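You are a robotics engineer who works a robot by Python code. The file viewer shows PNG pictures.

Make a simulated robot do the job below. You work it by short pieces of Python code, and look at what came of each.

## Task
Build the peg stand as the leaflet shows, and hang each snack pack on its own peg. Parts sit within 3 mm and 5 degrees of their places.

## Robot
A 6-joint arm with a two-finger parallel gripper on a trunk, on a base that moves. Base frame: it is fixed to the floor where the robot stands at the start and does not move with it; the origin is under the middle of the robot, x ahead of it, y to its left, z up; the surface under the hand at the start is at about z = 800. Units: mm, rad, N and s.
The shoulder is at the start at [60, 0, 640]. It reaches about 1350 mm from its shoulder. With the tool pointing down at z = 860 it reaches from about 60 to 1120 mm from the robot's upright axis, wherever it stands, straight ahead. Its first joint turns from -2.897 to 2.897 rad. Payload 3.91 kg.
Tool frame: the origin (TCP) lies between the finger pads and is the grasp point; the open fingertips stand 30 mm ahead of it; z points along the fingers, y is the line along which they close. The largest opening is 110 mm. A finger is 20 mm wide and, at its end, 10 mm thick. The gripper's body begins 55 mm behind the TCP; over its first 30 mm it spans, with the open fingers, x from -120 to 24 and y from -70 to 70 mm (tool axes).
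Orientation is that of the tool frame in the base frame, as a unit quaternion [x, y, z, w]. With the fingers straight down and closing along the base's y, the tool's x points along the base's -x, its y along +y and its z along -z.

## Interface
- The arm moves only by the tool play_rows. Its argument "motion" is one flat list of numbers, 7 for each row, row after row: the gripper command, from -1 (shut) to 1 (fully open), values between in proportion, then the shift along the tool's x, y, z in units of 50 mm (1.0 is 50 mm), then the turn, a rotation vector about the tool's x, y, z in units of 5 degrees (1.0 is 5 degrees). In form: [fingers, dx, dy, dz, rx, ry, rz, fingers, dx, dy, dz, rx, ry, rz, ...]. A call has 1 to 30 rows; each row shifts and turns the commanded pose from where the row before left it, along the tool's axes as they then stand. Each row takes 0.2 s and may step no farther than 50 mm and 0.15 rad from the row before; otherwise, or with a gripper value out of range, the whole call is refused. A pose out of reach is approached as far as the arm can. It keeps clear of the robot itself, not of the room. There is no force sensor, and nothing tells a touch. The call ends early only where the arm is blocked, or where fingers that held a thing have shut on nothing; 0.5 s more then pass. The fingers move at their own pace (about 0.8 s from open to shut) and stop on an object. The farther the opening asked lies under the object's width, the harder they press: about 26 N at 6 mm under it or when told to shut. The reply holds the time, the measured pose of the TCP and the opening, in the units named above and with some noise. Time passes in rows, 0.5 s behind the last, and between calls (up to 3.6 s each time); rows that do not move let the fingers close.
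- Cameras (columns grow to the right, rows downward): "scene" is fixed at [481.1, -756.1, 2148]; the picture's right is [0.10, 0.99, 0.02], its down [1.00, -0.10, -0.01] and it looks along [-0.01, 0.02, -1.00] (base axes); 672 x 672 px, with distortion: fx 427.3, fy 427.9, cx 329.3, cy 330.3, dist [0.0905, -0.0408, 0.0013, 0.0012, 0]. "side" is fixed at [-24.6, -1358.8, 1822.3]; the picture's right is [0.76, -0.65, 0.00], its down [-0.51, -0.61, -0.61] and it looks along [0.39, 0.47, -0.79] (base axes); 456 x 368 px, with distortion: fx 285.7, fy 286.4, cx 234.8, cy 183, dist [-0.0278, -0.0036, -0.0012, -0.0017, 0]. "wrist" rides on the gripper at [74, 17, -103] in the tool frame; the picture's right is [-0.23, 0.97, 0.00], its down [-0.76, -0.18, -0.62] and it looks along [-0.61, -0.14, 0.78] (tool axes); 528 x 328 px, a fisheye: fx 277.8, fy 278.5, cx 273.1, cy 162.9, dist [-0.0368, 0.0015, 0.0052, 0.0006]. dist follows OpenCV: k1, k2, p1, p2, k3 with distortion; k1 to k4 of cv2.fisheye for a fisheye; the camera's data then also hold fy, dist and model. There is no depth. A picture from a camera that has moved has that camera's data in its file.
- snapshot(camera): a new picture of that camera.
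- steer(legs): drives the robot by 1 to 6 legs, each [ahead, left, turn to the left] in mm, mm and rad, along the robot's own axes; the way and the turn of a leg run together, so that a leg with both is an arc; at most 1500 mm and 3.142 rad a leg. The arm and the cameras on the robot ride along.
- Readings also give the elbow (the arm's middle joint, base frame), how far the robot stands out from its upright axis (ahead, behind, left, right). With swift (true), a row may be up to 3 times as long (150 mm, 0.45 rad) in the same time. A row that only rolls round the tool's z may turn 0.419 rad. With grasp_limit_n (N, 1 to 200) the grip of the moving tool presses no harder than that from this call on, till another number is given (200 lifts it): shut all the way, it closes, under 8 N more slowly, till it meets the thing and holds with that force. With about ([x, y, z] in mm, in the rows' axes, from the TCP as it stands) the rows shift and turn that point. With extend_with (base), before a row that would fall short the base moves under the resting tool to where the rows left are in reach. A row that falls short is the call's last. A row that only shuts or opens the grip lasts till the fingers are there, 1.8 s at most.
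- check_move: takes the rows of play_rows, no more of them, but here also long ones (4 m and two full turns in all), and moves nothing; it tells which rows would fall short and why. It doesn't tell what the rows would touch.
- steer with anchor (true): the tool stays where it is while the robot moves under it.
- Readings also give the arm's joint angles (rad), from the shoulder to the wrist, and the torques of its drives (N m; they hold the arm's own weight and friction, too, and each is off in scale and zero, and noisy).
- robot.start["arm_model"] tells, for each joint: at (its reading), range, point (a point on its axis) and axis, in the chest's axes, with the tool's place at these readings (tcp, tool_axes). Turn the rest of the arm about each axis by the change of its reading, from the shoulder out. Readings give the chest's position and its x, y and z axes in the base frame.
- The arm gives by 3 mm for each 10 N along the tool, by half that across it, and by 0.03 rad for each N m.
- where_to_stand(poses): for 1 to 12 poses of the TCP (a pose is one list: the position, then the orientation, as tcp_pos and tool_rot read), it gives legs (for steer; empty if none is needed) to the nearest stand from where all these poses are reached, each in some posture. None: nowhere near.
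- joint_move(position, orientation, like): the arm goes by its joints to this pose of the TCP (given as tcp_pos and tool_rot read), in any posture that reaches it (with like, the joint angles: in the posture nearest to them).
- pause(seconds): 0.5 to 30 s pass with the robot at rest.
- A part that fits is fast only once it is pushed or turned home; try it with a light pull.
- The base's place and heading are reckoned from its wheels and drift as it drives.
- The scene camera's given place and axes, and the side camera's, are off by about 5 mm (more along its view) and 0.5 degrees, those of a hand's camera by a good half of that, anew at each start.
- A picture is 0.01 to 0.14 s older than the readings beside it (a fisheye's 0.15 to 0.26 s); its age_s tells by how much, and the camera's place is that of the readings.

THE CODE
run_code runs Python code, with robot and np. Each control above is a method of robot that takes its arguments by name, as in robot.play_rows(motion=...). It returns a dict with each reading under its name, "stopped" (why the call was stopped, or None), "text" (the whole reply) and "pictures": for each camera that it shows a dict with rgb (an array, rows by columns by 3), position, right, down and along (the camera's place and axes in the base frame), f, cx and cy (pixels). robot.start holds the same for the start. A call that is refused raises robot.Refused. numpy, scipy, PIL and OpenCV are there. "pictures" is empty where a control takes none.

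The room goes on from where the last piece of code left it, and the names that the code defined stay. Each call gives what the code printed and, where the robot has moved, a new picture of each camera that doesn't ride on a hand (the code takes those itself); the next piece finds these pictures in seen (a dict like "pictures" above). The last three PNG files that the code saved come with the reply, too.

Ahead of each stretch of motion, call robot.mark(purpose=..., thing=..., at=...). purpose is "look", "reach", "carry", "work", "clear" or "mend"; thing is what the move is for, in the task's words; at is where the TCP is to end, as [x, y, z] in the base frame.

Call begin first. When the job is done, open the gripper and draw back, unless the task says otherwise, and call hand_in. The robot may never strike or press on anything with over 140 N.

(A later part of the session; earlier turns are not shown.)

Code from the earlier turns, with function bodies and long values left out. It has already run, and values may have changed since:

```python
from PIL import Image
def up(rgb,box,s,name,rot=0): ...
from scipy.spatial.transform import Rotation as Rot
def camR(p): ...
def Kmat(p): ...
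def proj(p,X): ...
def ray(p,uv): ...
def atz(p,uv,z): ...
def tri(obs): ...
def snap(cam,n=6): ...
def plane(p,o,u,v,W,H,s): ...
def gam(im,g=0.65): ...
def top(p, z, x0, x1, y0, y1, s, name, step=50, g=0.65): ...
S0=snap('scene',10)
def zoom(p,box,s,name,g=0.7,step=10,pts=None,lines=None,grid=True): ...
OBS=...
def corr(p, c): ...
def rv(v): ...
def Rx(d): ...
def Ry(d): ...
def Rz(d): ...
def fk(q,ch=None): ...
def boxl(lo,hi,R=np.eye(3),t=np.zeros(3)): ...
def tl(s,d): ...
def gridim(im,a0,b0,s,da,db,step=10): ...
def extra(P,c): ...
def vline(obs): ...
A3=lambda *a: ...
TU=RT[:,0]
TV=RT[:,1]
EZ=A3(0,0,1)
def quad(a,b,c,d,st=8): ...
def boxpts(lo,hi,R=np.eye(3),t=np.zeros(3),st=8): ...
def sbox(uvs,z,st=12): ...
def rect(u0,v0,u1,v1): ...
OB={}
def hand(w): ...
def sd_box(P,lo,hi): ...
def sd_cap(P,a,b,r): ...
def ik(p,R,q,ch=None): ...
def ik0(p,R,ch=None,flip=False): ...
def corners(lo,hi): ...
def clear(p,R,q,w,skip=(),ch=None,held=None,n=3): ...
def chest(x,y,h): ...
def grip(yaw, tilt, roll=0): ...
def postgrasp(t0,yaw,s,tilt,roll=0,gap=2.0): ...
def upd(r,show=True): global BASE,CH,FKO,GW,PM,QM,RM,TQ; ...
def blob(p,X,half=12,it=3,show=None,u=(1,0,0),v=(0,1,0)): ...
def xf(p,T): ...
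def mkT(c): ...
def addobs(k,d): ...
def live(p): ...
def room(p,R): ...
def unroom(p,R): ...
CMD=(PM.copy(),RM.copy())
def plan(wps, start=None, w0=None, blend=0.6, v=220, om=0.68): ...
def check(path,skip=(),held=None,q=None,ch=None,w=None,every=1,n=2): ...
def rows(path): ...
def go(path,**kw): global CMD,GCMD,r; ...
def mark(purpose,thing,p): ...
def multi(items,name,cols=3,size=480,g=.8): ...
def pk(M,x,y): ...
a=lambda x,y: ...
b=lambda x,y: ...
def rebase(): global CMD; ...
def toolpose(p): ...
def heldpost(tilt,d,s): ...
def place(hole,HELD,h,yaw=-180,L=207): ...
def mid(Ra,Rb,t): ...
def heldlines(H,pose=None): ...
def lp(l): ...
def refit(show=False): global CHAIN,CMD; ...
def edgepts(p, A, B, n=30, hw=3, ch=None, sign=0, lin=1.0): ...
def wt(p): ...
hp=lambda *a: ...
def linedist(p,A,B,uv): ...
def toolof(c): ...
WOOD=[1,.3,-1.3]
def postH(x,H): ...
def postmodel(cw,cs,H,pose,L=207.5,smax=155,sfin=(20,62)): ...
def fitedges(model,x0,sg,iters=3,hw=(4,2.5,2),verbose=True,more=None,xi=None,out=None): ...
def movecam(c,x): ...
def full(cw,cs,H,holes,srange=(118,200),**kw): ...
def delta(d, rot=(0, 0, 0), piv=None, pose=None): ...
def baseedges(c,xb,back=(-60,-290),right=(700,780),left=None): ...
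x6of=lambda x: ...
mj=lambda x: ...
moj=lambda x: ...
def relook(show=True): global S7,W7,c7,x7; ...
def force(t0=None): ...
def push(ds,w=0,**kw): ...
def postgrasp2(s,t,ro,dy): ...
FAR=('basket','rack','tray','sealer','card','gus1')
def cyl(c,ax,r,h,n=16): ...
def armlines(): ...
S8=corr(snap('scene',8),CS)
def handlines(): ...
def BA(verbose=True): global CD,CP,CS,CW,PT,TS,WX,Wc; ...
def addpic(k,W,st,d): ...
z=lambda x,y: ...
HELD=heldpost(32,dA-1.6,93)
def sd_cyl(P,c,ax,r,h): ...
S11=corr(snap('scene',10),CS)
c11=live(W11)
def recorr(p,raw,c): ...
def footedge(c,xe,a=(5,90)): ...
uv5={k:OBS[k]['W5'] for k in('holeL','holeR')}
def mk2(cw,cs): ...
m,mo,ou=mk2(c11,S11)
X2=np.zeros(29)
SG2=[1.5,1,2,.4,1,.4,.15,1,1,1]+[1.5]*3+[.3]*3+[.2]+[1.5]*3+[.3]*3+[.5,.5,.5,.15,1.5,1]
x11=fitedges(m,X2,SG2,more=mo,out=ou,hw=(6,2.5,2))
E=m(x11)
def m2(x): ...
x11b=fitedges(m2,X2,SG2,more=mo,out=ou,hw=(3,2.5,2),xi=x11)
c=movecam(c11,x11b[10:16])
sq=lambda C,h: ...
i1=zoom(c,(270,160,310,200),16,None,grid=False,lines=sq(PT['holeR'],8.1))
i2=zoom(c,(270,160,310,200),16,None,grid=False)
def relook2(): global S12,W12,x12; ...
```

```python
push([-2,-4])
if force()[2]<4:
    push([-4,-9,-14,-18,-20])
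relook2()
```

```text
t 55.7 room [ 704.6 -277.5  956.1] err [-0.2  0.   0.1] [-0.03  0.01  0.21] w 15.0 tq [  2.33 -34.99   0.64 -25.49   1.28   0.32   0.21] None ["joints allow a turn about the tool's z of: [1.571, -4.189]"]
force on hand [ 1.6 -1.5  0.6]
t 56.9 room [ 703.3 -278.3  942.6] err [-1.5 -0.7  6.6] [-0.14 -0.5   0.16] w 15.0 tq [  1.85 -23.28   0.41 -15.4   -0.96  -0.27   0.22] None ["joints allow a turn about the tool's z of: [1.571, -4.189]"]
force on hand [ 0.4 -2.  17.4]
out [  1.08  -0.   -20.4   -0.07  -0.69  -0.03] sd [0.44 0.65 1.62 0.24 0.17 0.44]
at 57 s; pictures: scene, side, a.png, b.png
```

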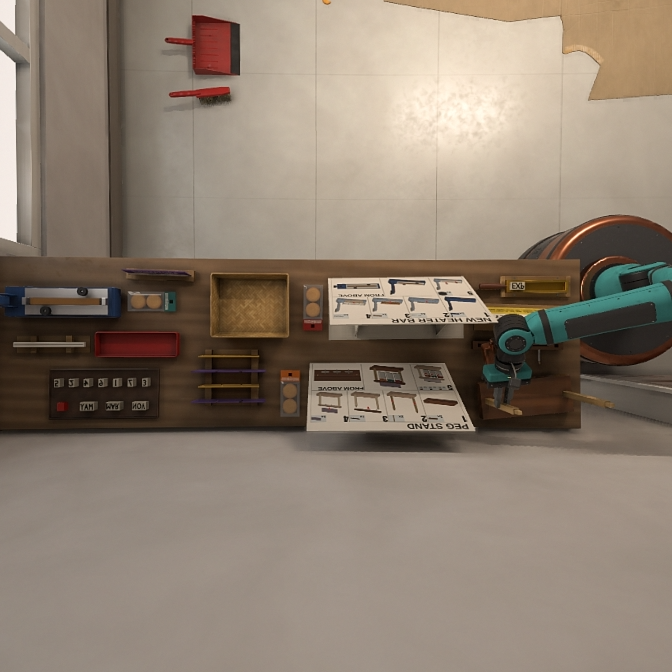

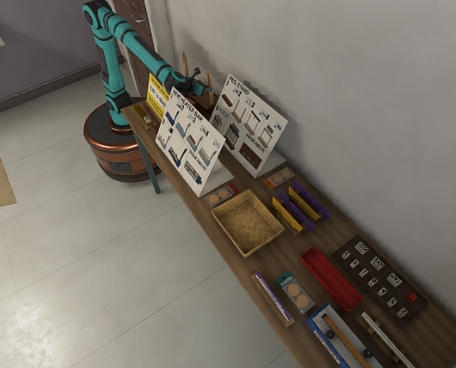

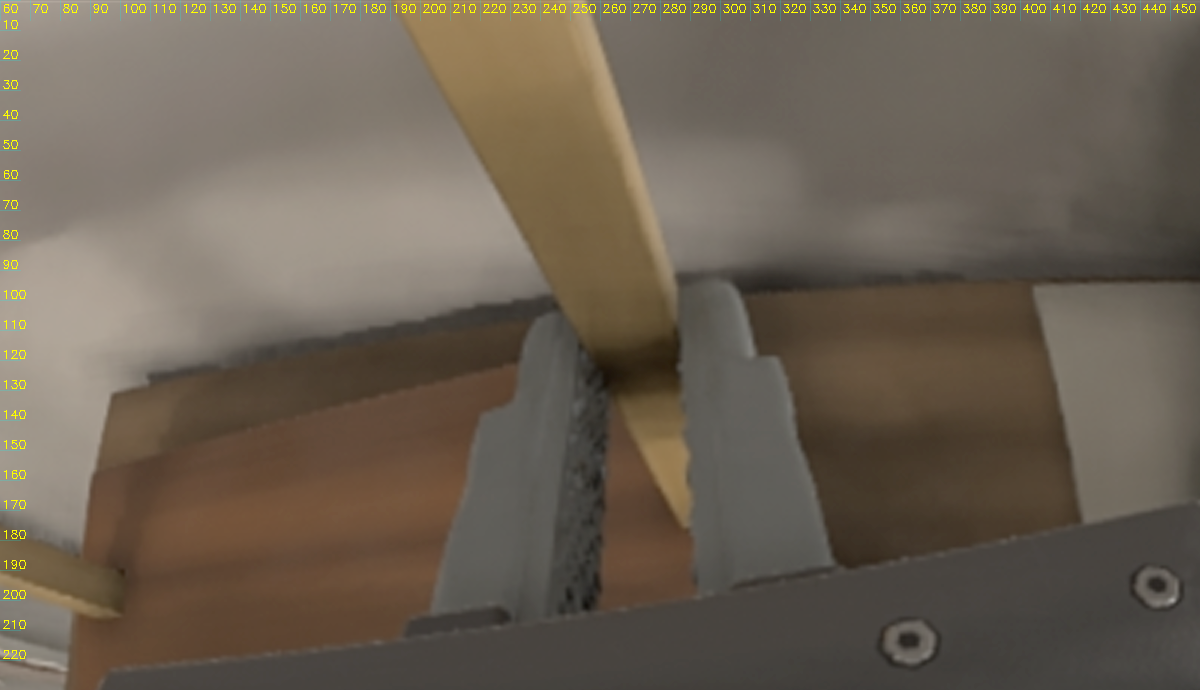

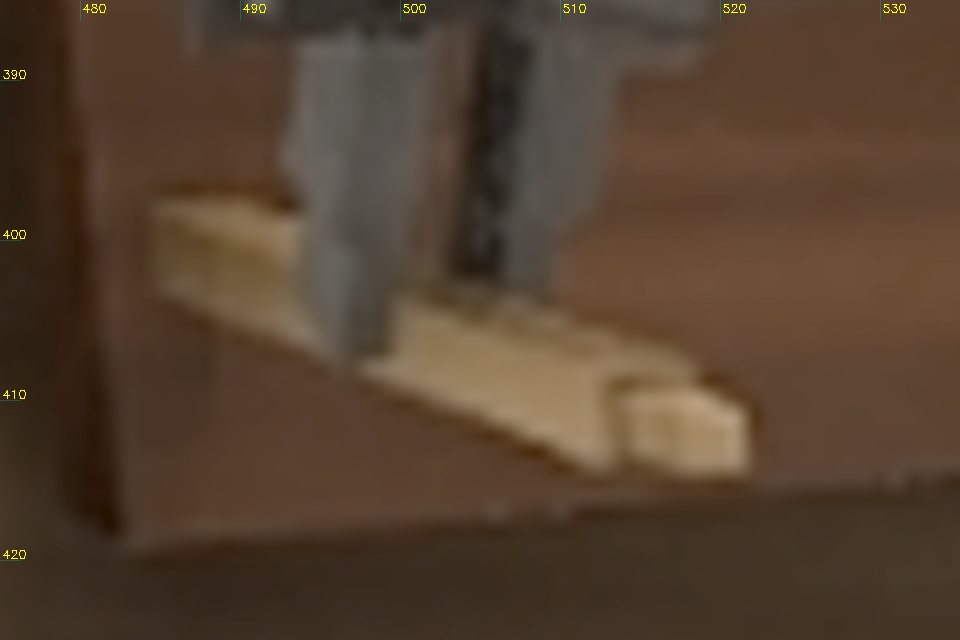

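```python
def upright(x,H):
    R=rv(np.radians([x[0],x[1],0]));return lambda *a:H+R@A3(*a)
for hn in('holeL','holeR'):
    def mdl(x):
        P=upright(x,PT[hn]);g=7.7;t=4.8
        return [(S12,P(g,-g,110),P(g,-g,175),15,None if hn=='holeR' else WOOD,.3),(S12,P(-3,t,x[2]+20),P(3,t,x[2]+20),4,None,.3)]
    x=fitedges(mdl,[0,0,184],[.1,.5,6])
    P=upright(x,PT[hn])
    zs=np.arange(170,212,1.);uv=np.array([[proj(S12,P(a,-7.8,z)) for a in(-4,-2,0,2,4)] for z in zs])
    from scipy.ndimage import map_coordinates
    v=map_coordinates(S12['rgb'].astype(float).mean(2),[uv[...,1],uv[...,0]],order=3).mean(1);print(dict(zip(zs.astype(int).tolist(),v.round().astype(int).tolist())))
D12=corr(snap('side',10),CD)
L=sum([boxl((-8,-8,0),(8,8,184),np.eye(3),PT[h])+boxl((-5,-5,184),(5,5,204),np.eye(3),PT[h]) for h in('holeL','holeR')],[])
zoom(S12,(475,385,625,425),10,'a.png',grid=False,lines=L)
zoom(D12,(170,40,230,110),12,'b.png',grid=False,pts=[PT[h]+204*EZ for h in('holeL','holeR')])
```

```text
x [  0.01   0.   170.54] 
sd [0.1  0.11 1.06]
res [(0.01, 0.05), (0.05, 0.13)] 
{170: 79, 171: 79, 172: 79, 173: 79, 174: 80, 175: 80, 176: 80, 177: 80, 178: 80, 179: 80, 180: 80, 181: 80, 182: 80, 183: 80, 184: 80, 185: 78, 186: 76, 187: 74, 188: 72, 189: 71, 190: 70, 191: 71, 192: 73, 193: 75, 194: 78, 195: 80, 196: 81, 197: 82, 198: 83, 199: 83, 200: 83, 201: 84, 202: 84, 203: 85, 204: 85, 205: 85, 206: 85, 207: 86, 208: 88, 209: 90, 210: 92, 211: 93}
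x [ -0.02  -0.4  189.1 ] 
sd [0.1  0.12 1.34]
res [(-0.03, 0.07), (-0.03, 0.03)] 
{170: 100, 171: 100, 172: 100, 173: 100, 174: 100, 175: 100, 176: 100, 177: 101, 178: 101, 179: 102, 180: 103, 181: 103, 182: 103, 183: 102, 184: 100, 185: 97, 186: 94, 187: 89, 188: 85, 189: 80, 190: 76, 191: 73, 192: 70, 193: 68, 194: 67, 195: 68, 196: 70, 197: 73, 198: 76, 199: 80, 200: 83, 201: 85, 202: 86, 203: 86, 204: 85, 205: 84, 206: 82, 207: 81, 208: 80, 209: 79, 210: 79, 211: 79}
at 57 s; pictures: a.png, b.png
```

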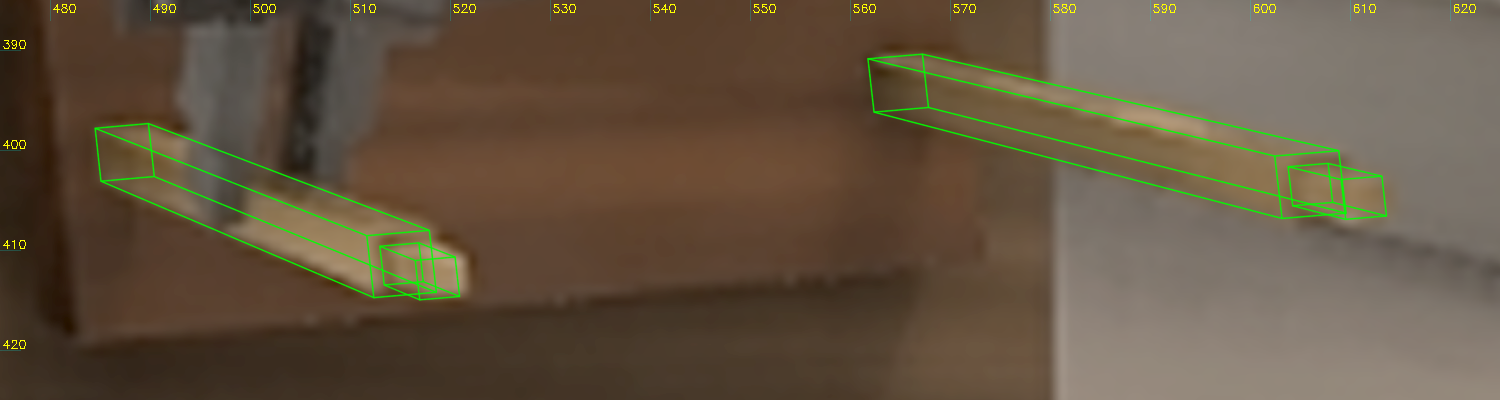

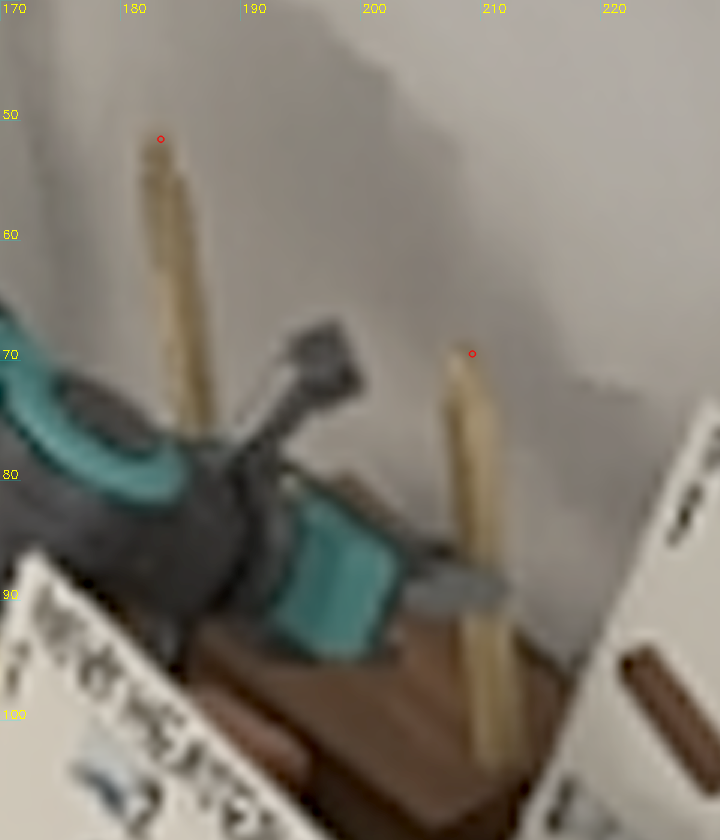

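```python
push([4,7,9])
push([-3,-5,-6.5])
relook2()
```

```text
t 57.9 room [ 704.3 -277.2  944.3] err [-0.5  0.3 -0.7] [0.12 0.1  0.43] w 15.0 tq [  2.44 -36.18   0.34 -26.6    1.33   0.25   0.18] None ["joints allow a turn about the tool's z of: [1.571, -4.189]"]
force on hand [ 1.9 -1.2 -1. ]
t 58.7 room [ 703.8 -278.1  943.3] err [-1.  -0.6  4.8] [-0.24 -0.5   0.1 ] w 15.0 tq [  2.53 -26.75   0.73 -18.33  -0.51  -0.17   0.29] None ["joints allow a turn about the tool's z of: [1.571, -4.189]"]
force on hand [ 1.7 -1.8 12.6]
out [  1.1    0.26 -20.93   0.33  -1.01  -0.28] sd [0.44 0.66 1.63 0.25 0.17 0.44]
at 59 s; pictures: scene, side, a.png, b.png
```

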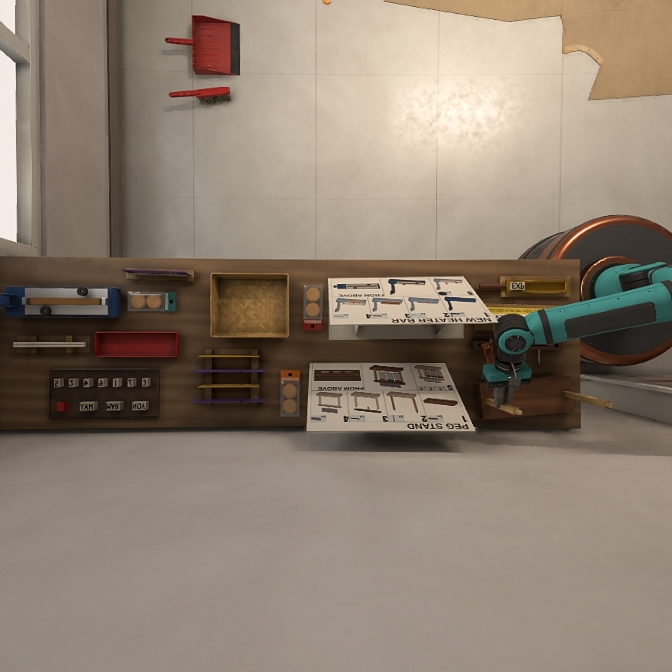

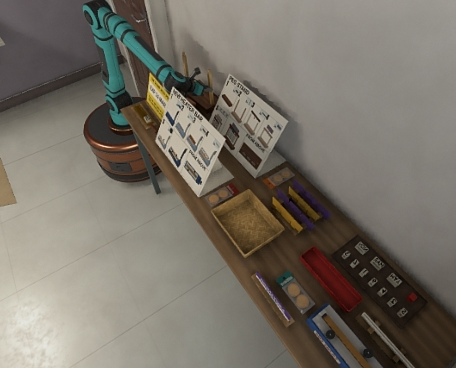

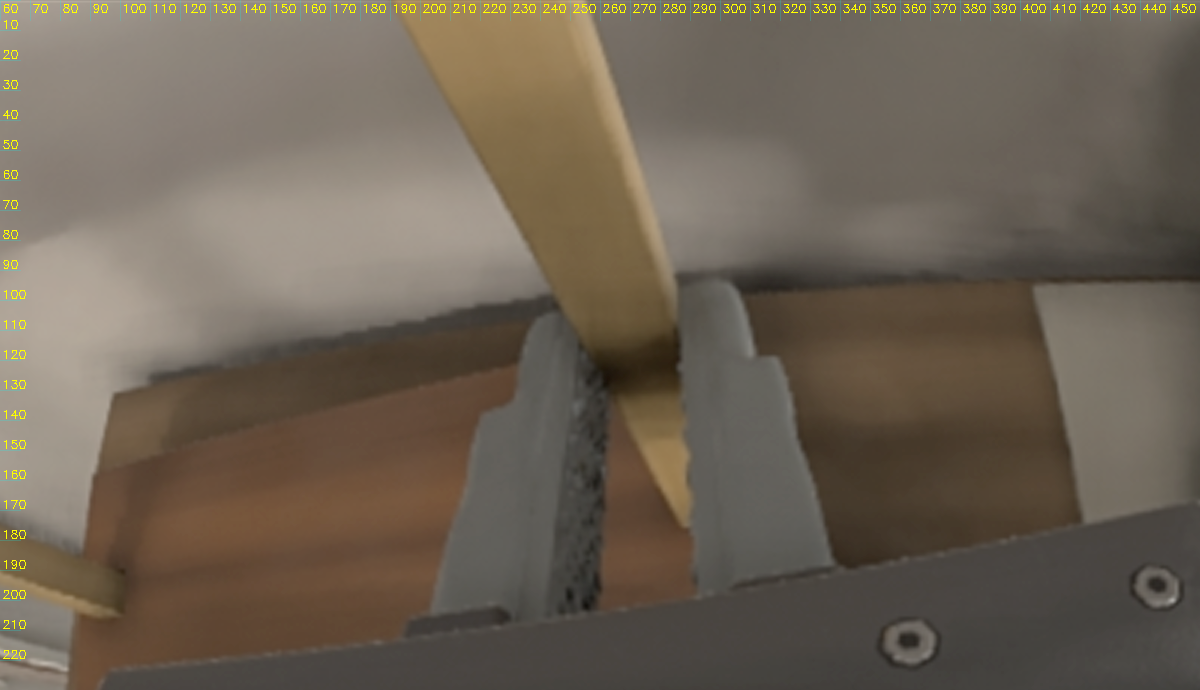

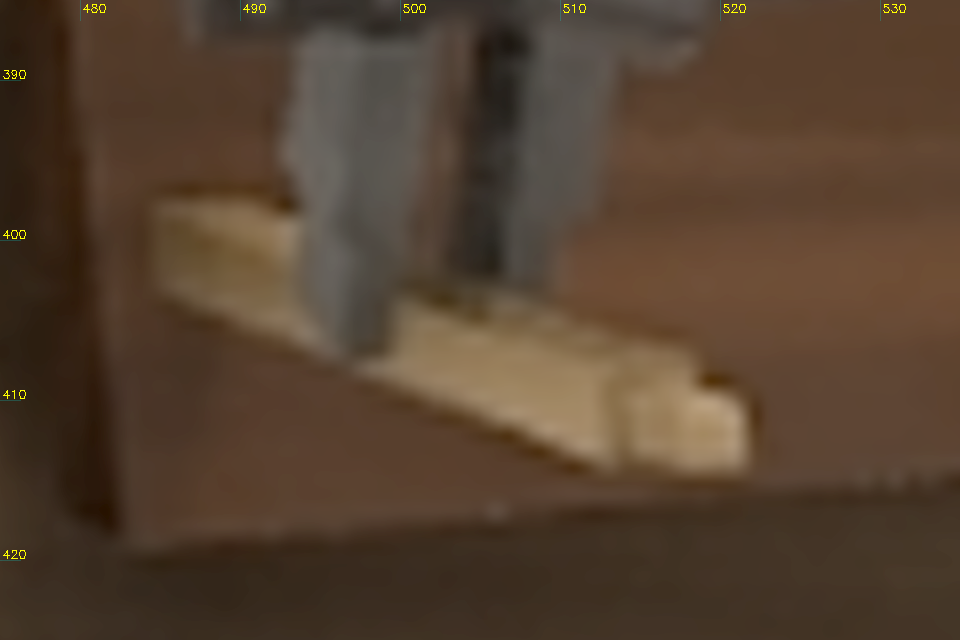

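```python
OB['postL']=boxpts((-8,-8,0),(8,8,206),np.eye(3),PT['holeL'],5);OB['postR']=boxpts((-8,-8,0),(8,8,206),np.eye(3),PT['holeR'],5)
ZB=819.5
bR=np.mean([atz(CP[k],OBS['barR'][k],ZB) for k in('W0','W1','S')],0);bL=np.mean([atz(CP[k],OBS['barL'][k],ZB) for k in('W0','W1','S')],0)
bC=(bR+bL)/2;yB=-np.degrees(np.arctan2(bL[0]-bR[0],bL[1]-bR[1]));print(bR,bL,np.linalg.norm(bR-bL),yB)
Rg=grip(90,25);pg=A3(0,30,-9.5)-(30-(6.5-10*np.sin(np.radians(25)))/np.cos(np.radians(25)))*Rg[:,2]
pG=bC+Rz(yB)@pg;RG=Rz(yB)@Rg
sC=(PT['holeL']+PT['holeR'])/2+206*EZ
pP=sC+Rz(180.25)@pg;RP=Rz(180.25)@Rg
for p,R in((pG,RG),(pP,RP)):
    pb,Rb=unroom(p,R);q=ik0(pb,Rb);print(p,q,clear(pb,Rb,q,40,FAR+('bar',),n=4))
pc,Rc=room(*CMD);pc=pc+4.5*EZ
pathB=plan([(pc+A3(-18,3,14),Rc,42,100),(A3(660,-225,1010),grip(-140,-28),42),(A3(640,-180,1015),grip(-60,0),42),(A3(610,-160,985),grip(40,10),42),(pG+A3(18,0,115),RG@Rz(8),42),(pG+A3(8,0,55),RG,42,150)],start=(pc,Rc),w0=42,om=.735)
q=check(pathB,skip=FAR,every=2);print(len(pathB))
check(plan([(pG,RG,42,80)],start=pathB[-1][:2],w0=42,blend=.4),q=q,skip=FAR+('bar',),n=3)
```

```text
[ 563.48 -281.47  819.5 ] [585.12 -52.81 819.5 ] 229.68415705909013 -5.40672836205225
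[ 576.03 -148.84  834.92] [-0.22  0.1   0.    1.93  0.14  1.52 -2.85] [(7.0, 'body', 'yellow'), (28.9, 'g1', 'table'), (58.0, 'wrist', 'heater'), (63.9, 'body', 'base')]
[ 731.23 -181.8  1052.21] [-0.58 -0.07  0.    1.72 -0.26  1.14  0.65] [(37.9, 'body', 'wall'), (59.2, 'cam', 'postL'), (67.9, 'f2', 'postR'), (151.3, 'copper', 'pegleaf')]
0 [ 702. -277.  945.] [-0.15  0.14  0.    1.82  1.09  1.24  1.31] dq0.01   [(10.1, 'wrist', 'heater'), (11.6, 'f1', 'postR')]
1 [ 696. -275.  951.] [-0.14  0.13  0.    1.81  1.07  1.26  1.31] dq0.02   [(6.4, 'wrist', 'heater'), (9.0, 'f1', 'postR')]
2 [ 688. -270.  959.] [-0.14  0.13  0.    1.79  1.01  1.31  1.3 ] dq0.06   [(2.1, 'wrist', 'heater'), (5.1, 'f1', 'postR')]
3 [ 681. -263.  969.] [-0.14  0.13  0.    1.75  0.92  1.37  1.29] dq0.09   [(-1.6, 'wrist', 'heater'), (8.8, 'f1', 'postR')]
4 [ 676. -255.  978.] [-0.15  0.13  0.    1.71  0.82  1.44  1.26] dq0.11   [(6.3, 'copper', 'yellow'), (11.4, 'f1', 'postR')]
5 [ 672. -247.  987.] [-0.17  0.13  0.    1.67  0.71  1.5   1.23] dq0.11   [(10.6, 'copper', 'yellow'), (15.3, 'f1', 'postR')]
6 [ 667. -238.  996.] [-0.19  0.13  0.    1.63  0.61  1.57  1.19] dq0.10   [(21.3, 'copper', 'yellow'), (24.3, 'cbr', 'heater')]
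8 [ 660. -224. 1008.] [-0.23  0.13  0.    1.58  0.43  1.65  1.04] dq0.09   [(32.0, 'copper', 'heater'), (38.0, 'copper', 'yellow')]
10 [ 655. -214. 1011.] [-0.27  0.11  0.    1.58  0.32  1.67  0.8 ] dq0.13   [(36.1, 'copper', 'heater'), (44.4, 'body', 'postR')]
12 [ 651. -205. 1012.] [-0.29  0.09  0.    1.59  0.22  1.65  0.55] dq0.12   [(42.9, 'body', 'postR'), (66.0, 'copper', 'heater')]
14 [ 647. -196. 1013.] [-0.32  0.06  0.    1.62  0.13  1.6   0.3 ] dq0.12   [(45.7, 'copper', 'postR'), (94.8, 'copper', 'pegleaf')]
16 [ 643. -187. 1014.] [-0.35  0.02  0.    1.66  0.05  1.53  0.06] dq0.12   [(22.7, 'copper', 'postR'), (97.4, 'f2', 'yellow')]
18 [ 639. -180. 1013.] [-0.36 -0.01  0.    1.69  0.02  1.47 -0.21] dq0.14   [(20.6, 'copper', 'postR'), (87.2, 'copper', 'wall')]
20 [ 634. -176. 1009.] [-0.35 -0.03  0.    1.72  0.04  1.44 -0.51] dq0.16   [(21.8, 'copper', 'postR'), (76.8, 'copper', 'wall')]
22 [ 629. -173. 1004.] [-0.33 -0.04  0.    1.74  0.07  1.43 -0.82] dq0.16   [(18.6, 'copper', 'postR'), (76.3, 'copper', 'wall')]
24 [ 624. -169.  999.] [-0.31 -0.04  0.    1.75  0.1   1.43 -1.14] dq0.16   [(40.6, 'copper', 'postR'), (86.0, 'copper', 'wall')]
26 [ 619. -166.  994.] [-0.29 -0.04  0.    1.76  0.13  1.44 -1.45] dq0.15   [(63.7, 'copper', 'postL'), (71.9, 'copper', 'postR')]
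28 [ 614. -163.  989.] [-0.28 -0.04  0.    1.77  0.15  1.46 -1.75] dq0.15   [(38.7, 'copper', 'postL'), (71.4, 'g1', 'yellow')]
30 [ 609. -159.  981.] [-0.26 -0.03  0.    1.78  0.17  1.5  -2.05] dq0.15   [(45.1, 'copper', 'postL'), (58.2, 'g1', 'yellow')]
32 [ 602. -155.  968.] [-0.25  0.01  0.    1.77  0.18  1.6  -2.33] dq0.14   [(44.4, 'copper', 'postL'), (46.7, 'g1', 'yellow')]
34 [ 595. -150.  949.] [-0.25  0.04  0.    1.78  0.16  1.69 -2.58] dq0.12   [(28.7, 'body', 'yellow'), (53.0, 'cam', 'heater')]
36 [ 587. -149.  910.] [-0.24  0.07  0.    1.83  0.15  1.66 -2.77] dq0.08   [(10.2, 'body', 'yellow'), (55.7, 'f2', 'bar')]
37 [ 585. -149.  896.] [-0.24  0.07  0.    1.85  0.14  1.63 -2.81] dq0.04   [(8.3, 'body', 'yellow'), (41.5, 'f2', 'bar')]
38 [ 584. -149.  890.] [-0.24  0.07  0.    1.86  0.14  1.62 -2.82] dq0.02   [(7.1, 'body', 'yellow'), (36.0, 'f2', 'bar')]
39
0 [ 583. -149.  886.] [-0.24  0.08  0.    1.86  0.14  1.62 -2.83] dq0.01   [(6.7, 'body', 'yellow'), (55.9, 'wrist', 'heater'), (66.4, 'f2', 'base')]
1 [ 582. -149.  876.] [-0.23  0.08  0.    1.88  0.14  1.6  -2.83] dq0.02   [(5.3, 'body', 'yellow'), (54.3, 'wrist', 'heater'), (65.0, 'f2', 'base')]
2 [ 580. -149.  862.] [-0.23  0.09  0.    1.9   0.14  1.57 -2.84] dq0.02   [(3.4, 'body', 'yellow'), (53.5, 'wrist', 'heater'), (56.4, 'g1', 'table')]
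3 [ 578. -149.  849.] [-0.23  0.09  0.    1.91  0.14  1.55 -2.84] dq0.02   [(5.0, 'body', 'yellow'), (42.6, 'g1', 'table'), (54.9, 'wrist', 'heater')]
4 [ 577. -149.  839.] [-0.22  0.1   0.    1.93  0.14  1.53 -2.85] dq0.02   [(6.7, 'body', 'yellow'), (32.6, 'g1', 'table'), (57.1, 'wrist', 'heater')]
5 [ 576. -149.  835.] [-0.22  0.1   0.    1.93  0.14  1.52 -2.85] dq0.01   [(7.0, 'body', 'yellow'), (28.9, 'g1', 'table'), (58.0, 'wrist', 'heater')]
at 59 s; pictures: none, as the robot has not moved
```

```python
pathB1=plan([(pc+A3(-17,8,0),Rc,50,80),(pc+A3(-24,45,18),mid(Rc,grip(-140,-28),.2),50,160),(A3(665,-200,1012),grip(-128,-26),50)],start=(pc,Rc),w0=50,om=.735,blend=.4)
pathB2=plan([(A3(640,-175,1022),grip(-60,0),48),(A3(618,-160,990),grip(40,10),48),(pG+A3(30,0,115),RG@Rz(8),48),(pG+A3(20,0,55),RG,48,150)],start=pathB1[-1][:2],w0=50,om=.735,blend=.4)
q=check(pathB1,skip=FAR);q=check(pathB2,skip=FAR,every=3,q=q);print(len(pathB1),len(pathB2))
check(plan([(pG+A3(7,0,20),RG,48,80),(pG+A3(.5,0,0),RG,48,60)],start=pathB2[-1][:2],w0=48,blend=.4),q=q,skip=FAR+('bar',),n=3)
```

```text
0 [ 701. -276.  943.] [-0.15  0.14  0.    1.83  1.09  1.24  1.3 ] dq0.01   [(10.9, 'wrist', 'heater'), (14.4, 'f1', 'postR')]
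1 [ 693. -268.  945.] [-0.14  0.12  0.    1.84  1.07  1.26  1.29] dq0.02   [(6.0, 'f1', 'postR'), (11.2, 'wrist', 'heater')]
2 [ 684. -250.  953.] [-0.14  0.1   0.    1.84  1.01  1.3   1.29] dq0.06   [(6.2, 'f1', 'postR'), (7.9, 'cbr', 'yellow')]
3 [ 680. -233.  963.] [-0.15  0.09  0.    1.81  0.91  1.37  1.26] dq0.09   [(5.3, 'cbr', 'yellow'), (11.0, 'f1', 'postR')]
4 [ 677. -226.  972.] [-0.16  0.09  0.    1.77  0.82  1.43  1.23] dq0.09   [(7.0, 'copper', 'yellow'), (21.1, 'f1', 'postR')]
5 [ 675. -220.  980.] [-0.18  0.1   0.    1.73  0.73  1.5   1.18] dq0.09   [(5.6, 'copper', 'yellow'), (29.4, 'f1', 'postR')]
6 [ 672. -215.  988.] [-0.2   0.1   0.    1.69  0.64  1.56  1.13] dq0.09   [(17.9, 'copper', 'yellow'), (34.5, 'g1', 'postR')]
7 [ 670. -210.  996.] [-0.22  0.11  0.    1.65  0.55  1.61  1.08] dq0.09   [(30.2, 'copper', 'yellow'), (36.3, 'body', 'postR')]
8 [ 667. -205. 1004.] [-0.25  0.11  0.    1.62  0.46  1.66  1.01] dq0.09   [(38.2, 'body', 'postR'), (41.1, 'copper', 'yellow')]
9 [ 666. -201. 1010.] [-0.26  0.11  0.    1.6   0.39  1.7   0.97] dq0.07   [(39.4, 'body', 'postR'), (45.3, 'copper', 'heater')]
10 [ 665. -200. 1012.] [-0.27  0.11  0.    1.59  0.37  1.71  0.95] dq0.02   [(39.7, 'body', 'postR'), (44.2, 'copper', 'heater')]
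0 [ 664. -199. 1012.] [-0.28  0.11  0.    1.59  0.36  1.71  0.91] dq0.03   [(39.9, 'body', 'postR'), (44.1, 'copper', 'heater')]
3 [ 656. -191. 1015.] [-0.31  0.08  0.    1.6   0.22  1.68  0.57] dq0.12   [(45.2, 'body', 'postR'), (71.8, 'copper', 'heater')]
6 [ 648. -183. 1019.] [-0.35  0.04  0.    1.63  0.09  1.6   0.2 ] dq0.12   [(31.9, 'copper', 'postR'), (99.4, 'f2', 'yellow')]
9 [ 640. -175. 1021.] [-0.36 -0.02  0.    1.69  0.01  1.48 -0.18] dq0.13   [(28.1, 'copper', 'postR'), (88.5, 'copper', 'wall')]
12 [ 634. -171. 1014.] [-0.34 -0.04  0.    1.72  0.05  1.44 -0.63] dq0.15   [(27.0, 'copper', 'postR'), (73.7, 'copper', 'wall')]
15 [ 629. -167. 1006.] [-0.32 -0.05  0.    1.74  0.1   1.44 -1.09] dq0.15   [(41.3, 'copper', 'postR'), (80.4, 'copper', 'wall')]
18 [ 623. -164.  998.] [-0.3  -0.04  0.    1.76  0.14  1.45 -1.54] dq0.15   [(53.3, 'copper', 'postL'), (80.6, 'copper', 'wall')]
21 [ 618. -160.  989.] [-0.28 -0.03  0.    1.76  0.17  1.49 -1.98] dq0.15   [(39.5, 'copper', 'postL'), (67.5, 'g1', 'yellow')]
24 [ 611. -153.  966.] [-0.27  0.02  0.    1.76  0.19  1.63 -2.39] dq0.13   [(37.7, 'copper', 'postL'), (51.7, 'g1', 'yellow')]
27 [ 601. -149.  919.] [-0.26  0.07  0.    1.81  0.16  1.67 -2.72] dq0.09   [(23.0, 'body', 'yellow'), (59.7, 'copper', 'postL')]
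29 [ 596. -149.  890.] [-0.25  0.08  0.    1.85  0.15  1.62 -2.81] dq0.02   [(19.0, 'body', 'yellow'), (36.0, 'f2', 'bar')]
11 30
0 [ 595. -149.  887.] [-0.25  0.08  0.    1.86  0.15  1.61 -2.81] dq0.01   [(17.8, 'body', 'yellow'), (53.3, 'f2', 'base'), (65.4, 'wrist', 'heater')]
1 [ 591. -149.  878.] [-0.25  0.08  0.    1.87  0.15  1.6  -2.82] dq0.02   [(14.6, 'body', 'yellow'), (53.3, 'f2', 'base'), (61.9, 'wrist', 'heater')]
2 [ 587. -149.  865.] [-0.24  0.09  0.    1.89  0.15  1.58 -2.83] dq0.02   [(10.2, 'body', 'yellow'), (55.2, 'f2', 'base'), (58.4, 'wrist', 'heater')]
3 [ 583. -149.  854.] [-0.23  0.09  0.    1.9   0.14  1.56 -2.83] dq0.02   [(8.1, 'body', 'yellow'), (48.1, 'g1', 'table'), (56.8, 'wrist', 'heater')]
4 [ 580. -149.  844.] [-0.23  0.1   0.    1.92  0.14  1.54 -2.84] dq0.02   [(8.0, 'body', 'yellow'), (38.2, 'g1', 'table'), (57.1, 'wrist', 'heater')]
5 [ 577. -149.  837.] [-0.23  0.1   0.    1.93  0.14  1.53 -2.85] dq0.01   [(7.6, 'body', 'yellow'), (31.4, 'g1', 'table'), (58.0, 'wrist', 'heater')]
6 [ 577. -149.  835.] [-0.22  0.1   0.    1.93  0.14  1.52 -2.85] dq0.00   [(7.5, 'body', 'yellow'), (28.9, 'g1', 'table'), (58.3, 'wrist', 'heater')]
at 59 s; pictures: none, as the robot has not moved
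```

```python
pathB1=plan([(pc+A3(-17,10,2),Rc,58,80),(pc+A3(-23,48,40),mid(Rc,grip(-140,-28),.22),58,160),(A3(665,-200,1012),grip(-128,-26),50)],start=(pc,Rc),w0=58,om=.735,blend=.4)
q=check(pathB1,skip=FAR,every=20)
def minclear(path,skip=(),held=None,w=None,q=None):
    q=QM if q is None else q;out=[]
    for p,R,ww in path:
        pb,Rb=unroom(p,R);q,ok=ik(pb,Rb,q);assert ok;out.append(clear(pb,Rb,q,ww if w is None else w,skip,None,held,1)[0])
    return min(out)
mc=minclear(pathB1,FAR);print(mc);assert mc[0]>6
mark('clear','second post',pathB1[-1][0])
go([(pc,Rc,0),(pc,Rc,58)]+pathB1)
W13=snap('wrist',8)
mark('reach','peg bar',pG)
go(pathB2)
W14=snap('wrist',8);S14=corr(snap('scene',12),CS);D14=corr(snap('side',10),CD)
zoom(live(W13),(0,0,528,250),2.8,'a.png',step=20,lines=L,grid=False)
zoom(live(W14),(0,0,528,250),2.8,'b.png',step=20,lines=L+boxl((-12,-135,-19),(12,135,0),Rz(yB),bC)+[(A3(503,-287,968),A3(537,12,968)),(A3(488,17,805),A3(455,-282,805)),(A3(488,17,805),A3(537,12,968))],pts=[bL],grid=False)
zoom(S14,(460,300,630,430),8,'c.png',lines=handlines(),grid=False)
```

```text
0 [ 701. -275.  943.] [-0.15  0.14  0.    1.83  1.09  1.24  1.3 ] dq0.01   [(11.2, 'wrist', 'heater'), (18.0, 'f1', 'postR')]
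1 [ 693. -267.  948.] [-0.14  0.12  0.    1.84  1.07  1.26  1.3 ] dq0.02   [(9.7, 'f1', 'postR'), (11.9, 'wrist', 'heater')]
2 [ 686. -251.  962.] [-0.14  0.1   0.    1.83  1.01  1.3   1.3 ] dq0.06   [(5.1, 'f1', 'postR'), (6.5, 'cbr', 'yellow')]
3 [ 682. -234.  978.] [-0.15  0.08  0.    1.8   0.93  1.37  1.3 ] dq0.09   [(6.4, 'f1', 'postR'), (14.4, 'copper', 'yellow')]
4 [ 679. -225.  988.] [-0.16  0.08  0.    1.76  0.84  1.44  1.26] dq0.09   [(4.2, 'copper', 'yellow'), (17.4, 'f1', 'postR')]
10 [ 665. -200. 1012.] [-0.27  0.11  0.    1.59  0.37  1.71  0.95] dq0.03   [(39.7, 'body', 'postR'), (44.2, 'copper', 'heater')]
(4.2, 'copper', 'yellow')
Traceback (most recent call last):
  File "code52", line 8, in <module>
    mc=minclear(pathB1,FAR);print(mc);assert mc[0]>6
                                             ^^^^^^^
AssertionError
at 59 s; pictures: none, as the robot has not moved
```

```python
NEAR=tuple(k for k in OB if k not in('postR','postL','yellow','heater'))
for a2,f2,a3 in(((-20,55,6),.0,(685,-185,1005)),((-20,60,10),.05,(690,-180,1005)),((-21,60,0),.1,(685,-180,1005)),((-21,60,-4),.0,(690,-175,1005))):
    pb1=plan([(pc+A3(-19,10,0),Rc,58,80),(pc+A3(*a2),mid(Rc,grip(-140,-28),f2),58,160),(A3(*a3),grip(-128,-26),50)],start=(pc,Rc),w0=58,om=.735,blend=.4)
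    pb2=plan([(A3(642,-172,1024),grip(-60,0),48),(A3(618,-160,990),grip(40,10),48),(pG+A3(30,0,115),RG@Rz(8),48),(pG+A3(20,0,55),RG,48,150)],start=pb1[-1][:2],w0=50,om=.735,blend=.4)
    print(a2,len(pb1),len(pb2),minclear(pb1+pb2,NEAR),minclear(pb1+pb2,NEAR+('postR',)))
```

```text
(-20, 55, 6) 12 30 (3.4, 'cbr', 'yellow') (3.4, 'cbr', 'yellow')
(-20, 60, 10) 12 30 (3.1, 'cbr', 'yellow') (3.1, 'cbr', 'yellow')
(-21, 60, 0) 12 30 (3.8, 'cbr', 'yellow') (3.8, 'cbr', 'yellow')
(-21, 60, -4) 13 30 (4.8, 'cbr', 'yellow') (4.8, 'cbr', 'yellow')
at 59 s; pictures: none, as the robot has not moved
```

```python
best=None
for a1,t1,a2 in(((-8,10,55),-50,(680,-250,1035)),((-6,10,45),-52,(682,-255,1030)),((-10,10,60),-45,(678,-250,1035)),((-8,12,50),-52,(682,-258,1040))):
    pb1=plan([(pc+A3(-3,8,10),Rc,58,80),(pc+A3(*a1),grip(-180,t1),58,160),(A3(*a2),grip(-168,-38),58),(A3(660,-205,1030),grip(-128,-24),50)],start=(pc,Rc),w0=58,om=.735,blend=.4)
    pb2=plan([(A3(640,-175,1024),grip(-60,0),48),(A3(618,-160,990),grip(40,10),48),(pG+A3(30,0,115),RG@Rz(8),48),(pG+A3(20,0,55),RG,48,150)],start=pb1[-1][:2],w0=50,om=.735,blend=.4)
    mc=minclear(pb1+pb2,NEAR);print(a2,len(pb1),len(pb2),mc)
    if best is None or mc>best[0]:best=(mc,pb1,pb2)
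mc,pathB1,pathB2=best;assert mc[0]>8 and len(pathB2)<=30
mark('clear','second post',pathB1[-1][0])
go([(pc,Rc,0),(pc,Rc,58)]+pathB1)
W13=snap('wrist',8)
mark('reach','peg bar',pG)
go(pathB2)
W14=snap('wrist',8);S14=corr(snap('scene',12),CS);D14=corr(snap('side',10),CD)
zoom(live(W13),(0,0,528,250),2.8,'a.png',step=20,lines=L,grid=False)
zoom(live(W14),(0,0,528,250),2.8,'b.png',step=20,lines=L+boxl((-12,-135,-19),(12,135,0),Rz(yB),bC)+[(A3(503,-287,968),A3(537,12,968)),(A3(488,17,805),A3(455,-282,805)),(A3(488,17,805),A3(537,12,968))],pts=[bL],grid=False)
zoom(S14,(460,300,630,430),8,'c.png',lines=handlines(),grid=False)
```

```text
(680, -250, 1035) 12 30 (3.8, 'f1', 'postR')
(682, -255, 1030) 12 30 (3.6, 'f1', 'postR')
(678, -250, 1035) 12 30 (5.3, 'f1', 'postR')
(682, -258, 1040) 12 30 (4.4, 'f1', 'postR')
Traceback (most recent call last):
  File "code54", line 7, in <module>
    mc,pathB1,pathB2=best;assert mc[0]>8 and len(pathB2)<=30
                                 ^^^^^^^^^^^^^^^^^^^^^^^^^^^
AssertionError
at 59 s; pictures: none, as the robot has not moved
```

```python
rng=np.random.default_rng(0)
def mkb1(x): return plan([(pc+A3(-4,8,10),Rc,66,80),(pc+x[:3],grip(-180,x[3]),66,160),(x[4:7],grip(x[7],x[8]),66),(A3(660,-205,1032),grip(-128,-24),50)],start=(pc,Rc),w0=58,om=.735,blend=.4)
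x=A3(-12,10,60,-45,675,-256,1038,-168,-38);bs=minclear(mkb1(x),NEAR)
for i in range(50):
    y=x+rng.normal(0,1,9)*A3(3,3,6,3,4,4,5,4,3);c=minclear(mkb1(y),NEAR)
    if c[0]>bs[0] and len(mkb1(y))<=13:x,bs=y,c
print(x,bs)
pathB1=mkb1(x)
pathB2=plan([(A3(640,-175,1024),grip(-60,0),48),(A3(618,-160,990),grip(40,10),48),(pG+A3(30,0,115),RG@Rz(8),48),(pG+A3(20,0,55),RG,48,150)],start=pathB1[-1][:2],w0=50,om=.735,blend=.4)
assert bs[0]>8 and len(pathB2)<=30
mark('clear','second post',pathB1[-1][0])
go([(pc,Rc,0),(pc,Rc,58)]+pathB1)
W13=snap('wrist',8)
mark('reach','peg bar',pG)
go(pathB2)
W14=snap('wrist',8);S14=corr(snap('scene',12),CS);D14=corr(snap('side',10),CD)
zoom(live(W13),(0,0,528,250),2.8,'a.png',step=20,lines=L,grid=False)
zoom(live(W14),(0,0,528,250),2.8,'b.png',step=20,lines=L+boxl((-12,-135,-19),(12,135,0),Rz(yB),bC)+[(A3(503,-287,968),A3(537,12,968)),(A3(488,17,805),A3(455,-282,805)),(A3(488,17,805),A3(537,12,968))],pts=[bL],grid=False)
zoom(S14,(460,300,630,430),8,'c.png',lines=handlines(),grid=False)
```

```text
[ -15.8     8.13   60.25  -51.98  674.12 -260.98 1034.34 -170.18  -38.95] (12.5, 'wrist', 'heater')
t 62.5 room [ 659.3 -205.1 1032.2] err [-0.7 -0.1  0.2] [0.1  0.11 0.15] w 50.3 tq [  2.21 -34.11   0.47 -26.78   0.77   0.2    0.19] None ["joints allow a turn about the tool's z of: [1.92, -3.84]"]
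t 69.0 room [ 597.8 -148.7  889.9] err [ 1.8  0.2 -0. ] [-0.11 -0.17  0.21] w 47.2 tq [  1.79 -30.31   0.49 -24.96   0.59   0.5    0.11] None ["joints allow a turn about the tool's z of: [5.76, -0.175]"]
at 69 s; pictures: scene, side, a.png, b.png, c.png
```

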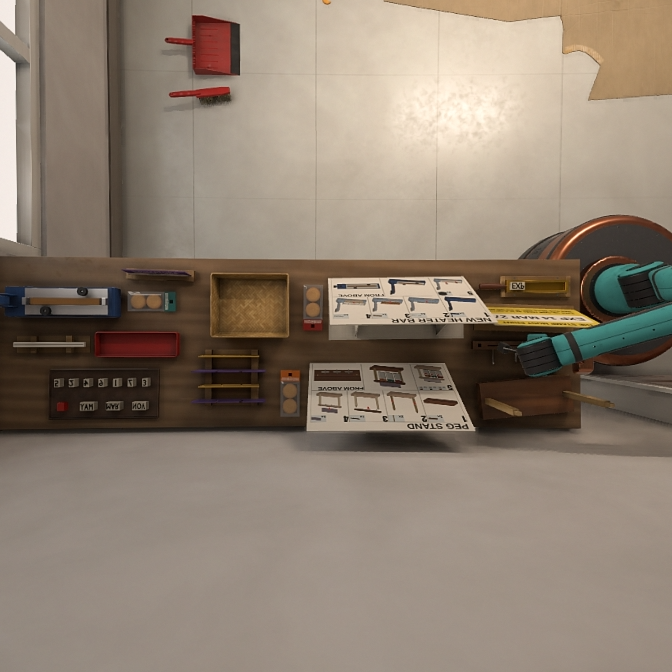

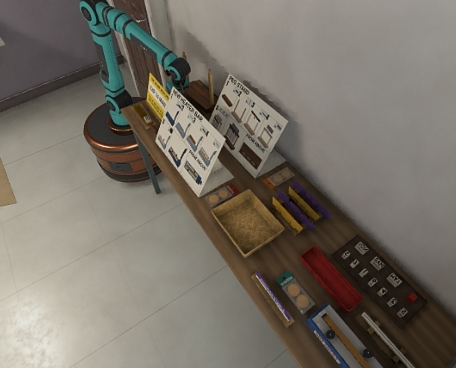

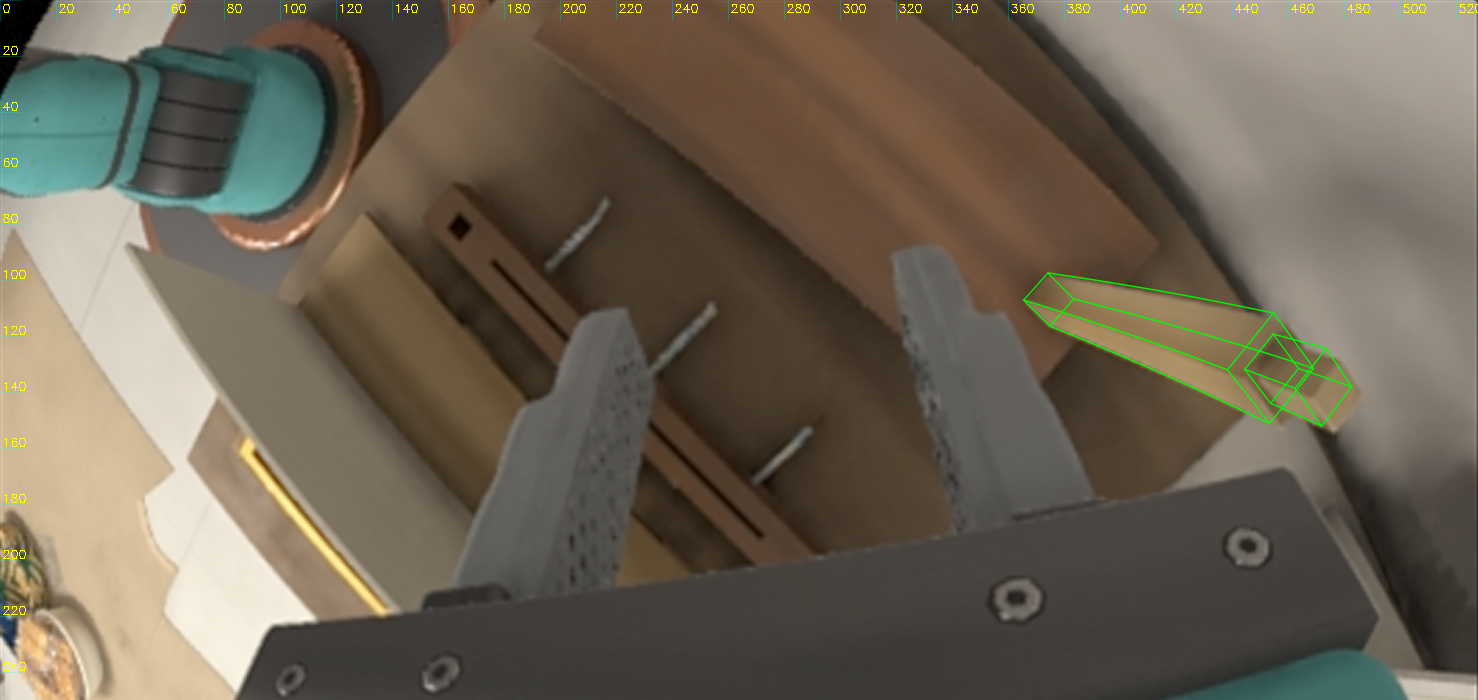

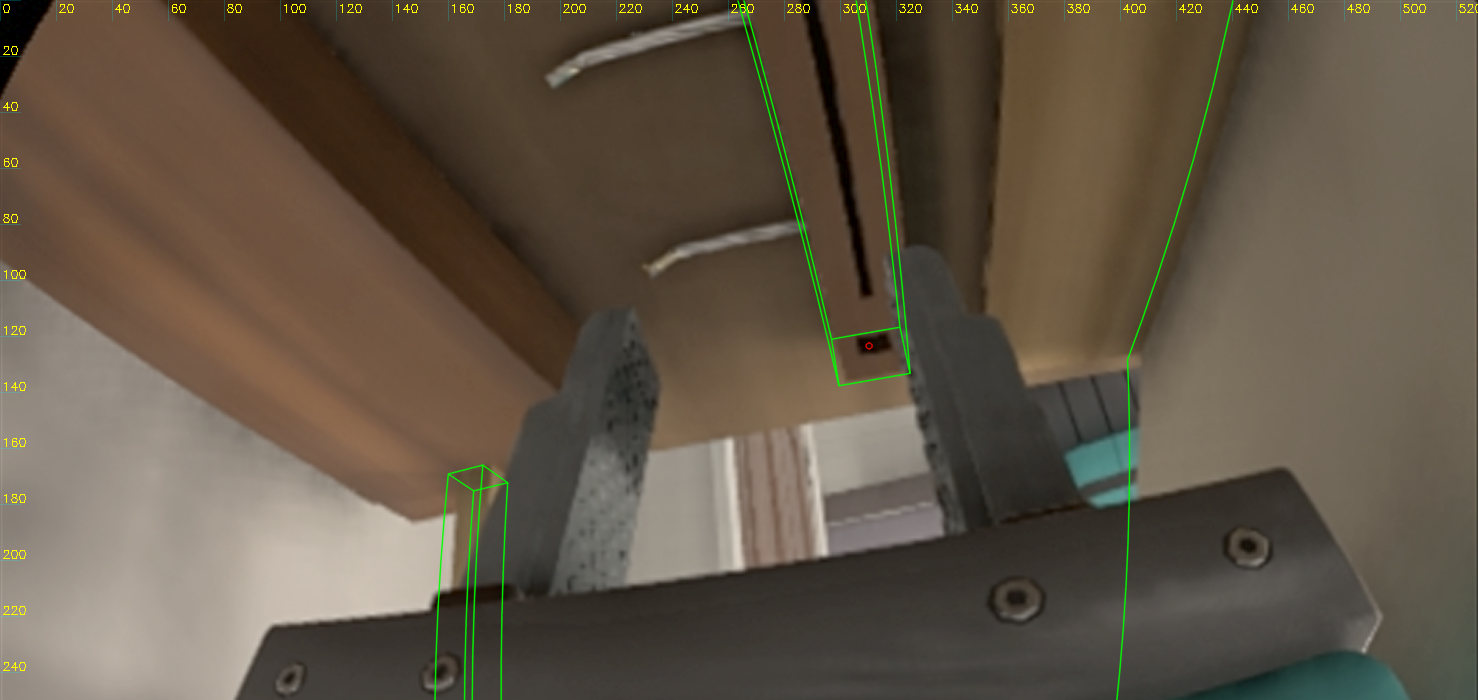

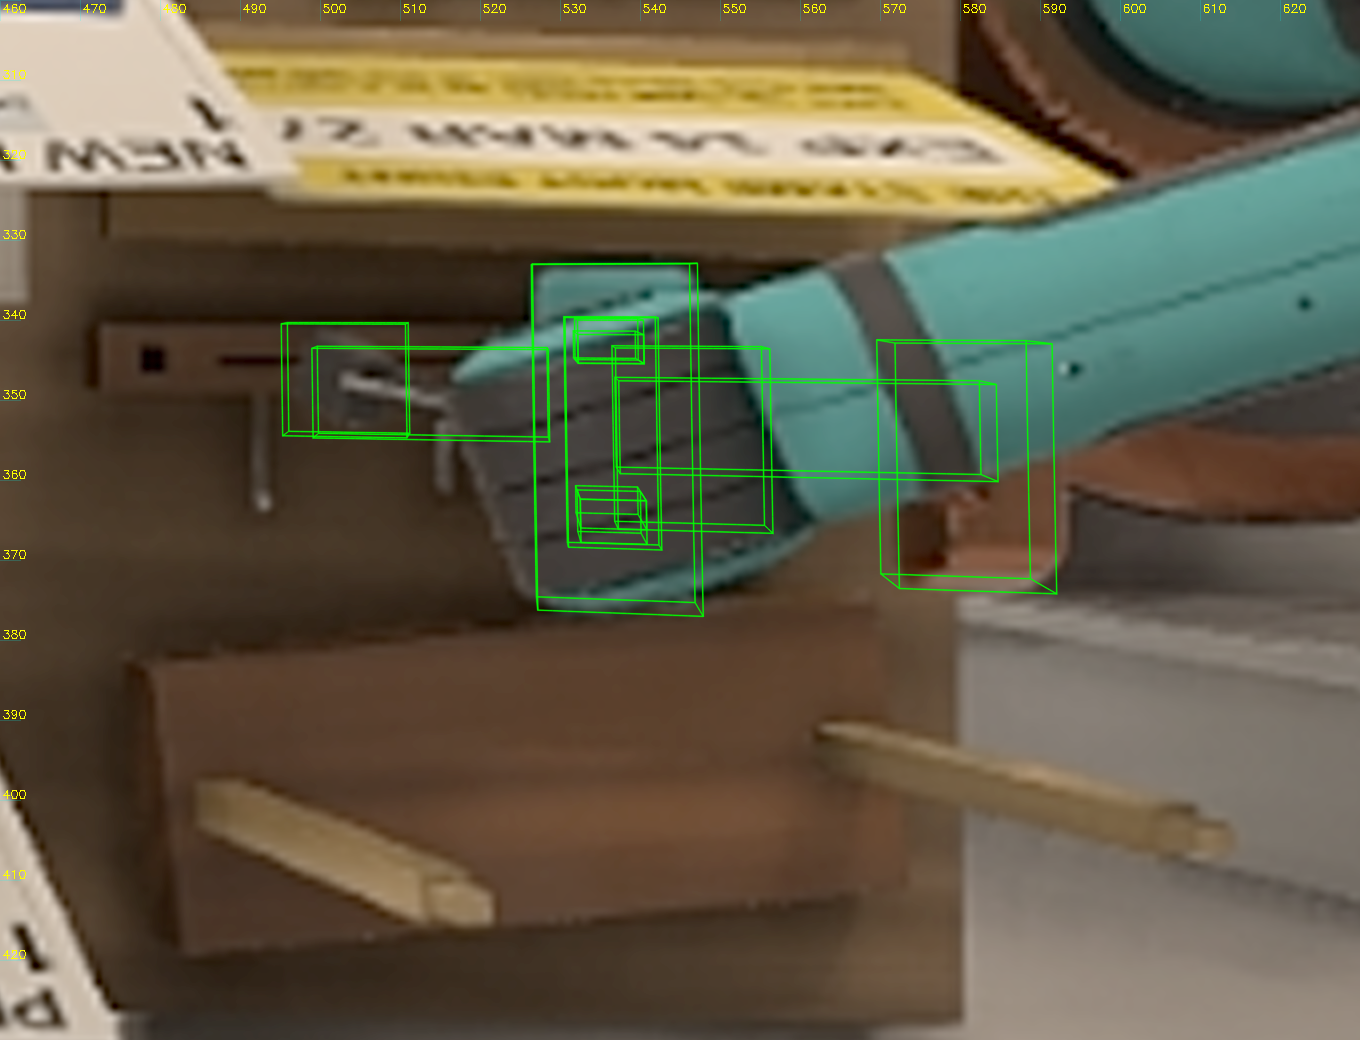

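```python
Ma=multi([(W13,(466,140),24),(W13,(166,82),20),(W13,(208,84),20),(W13,(245,122),20),(W13,(280,174),24),(W13,(58,96),20)],'a.png')
Mb=multi([(W14,(312,120),20),(W14,(258,88),34),(W14,(230,20),40),(S14,(517,412),10),(S14,(609,404),10),(D14,(196,62),20)],'b.png')
```

```text
0 origin 442 116 scale 10.0
1 origin 146 62 scale 12.0
2 origin 188 64 scale 12.0
3 origin 225 102 scale 12.0
4 origin 256 150 scale 10.0
5 origin 38 76 scale 12.0
0 origin 292 100 scale 12.0
1 origin 224 54 scale 7.0588235294117645
2 origin 190 -20 scale 6.0
3 origin 507 402 scale 24.0
4 origin 599 394 scale 24.0
5 origin 176 42 scale 12.0
at 69 s; pictures: a.png, b.png
```

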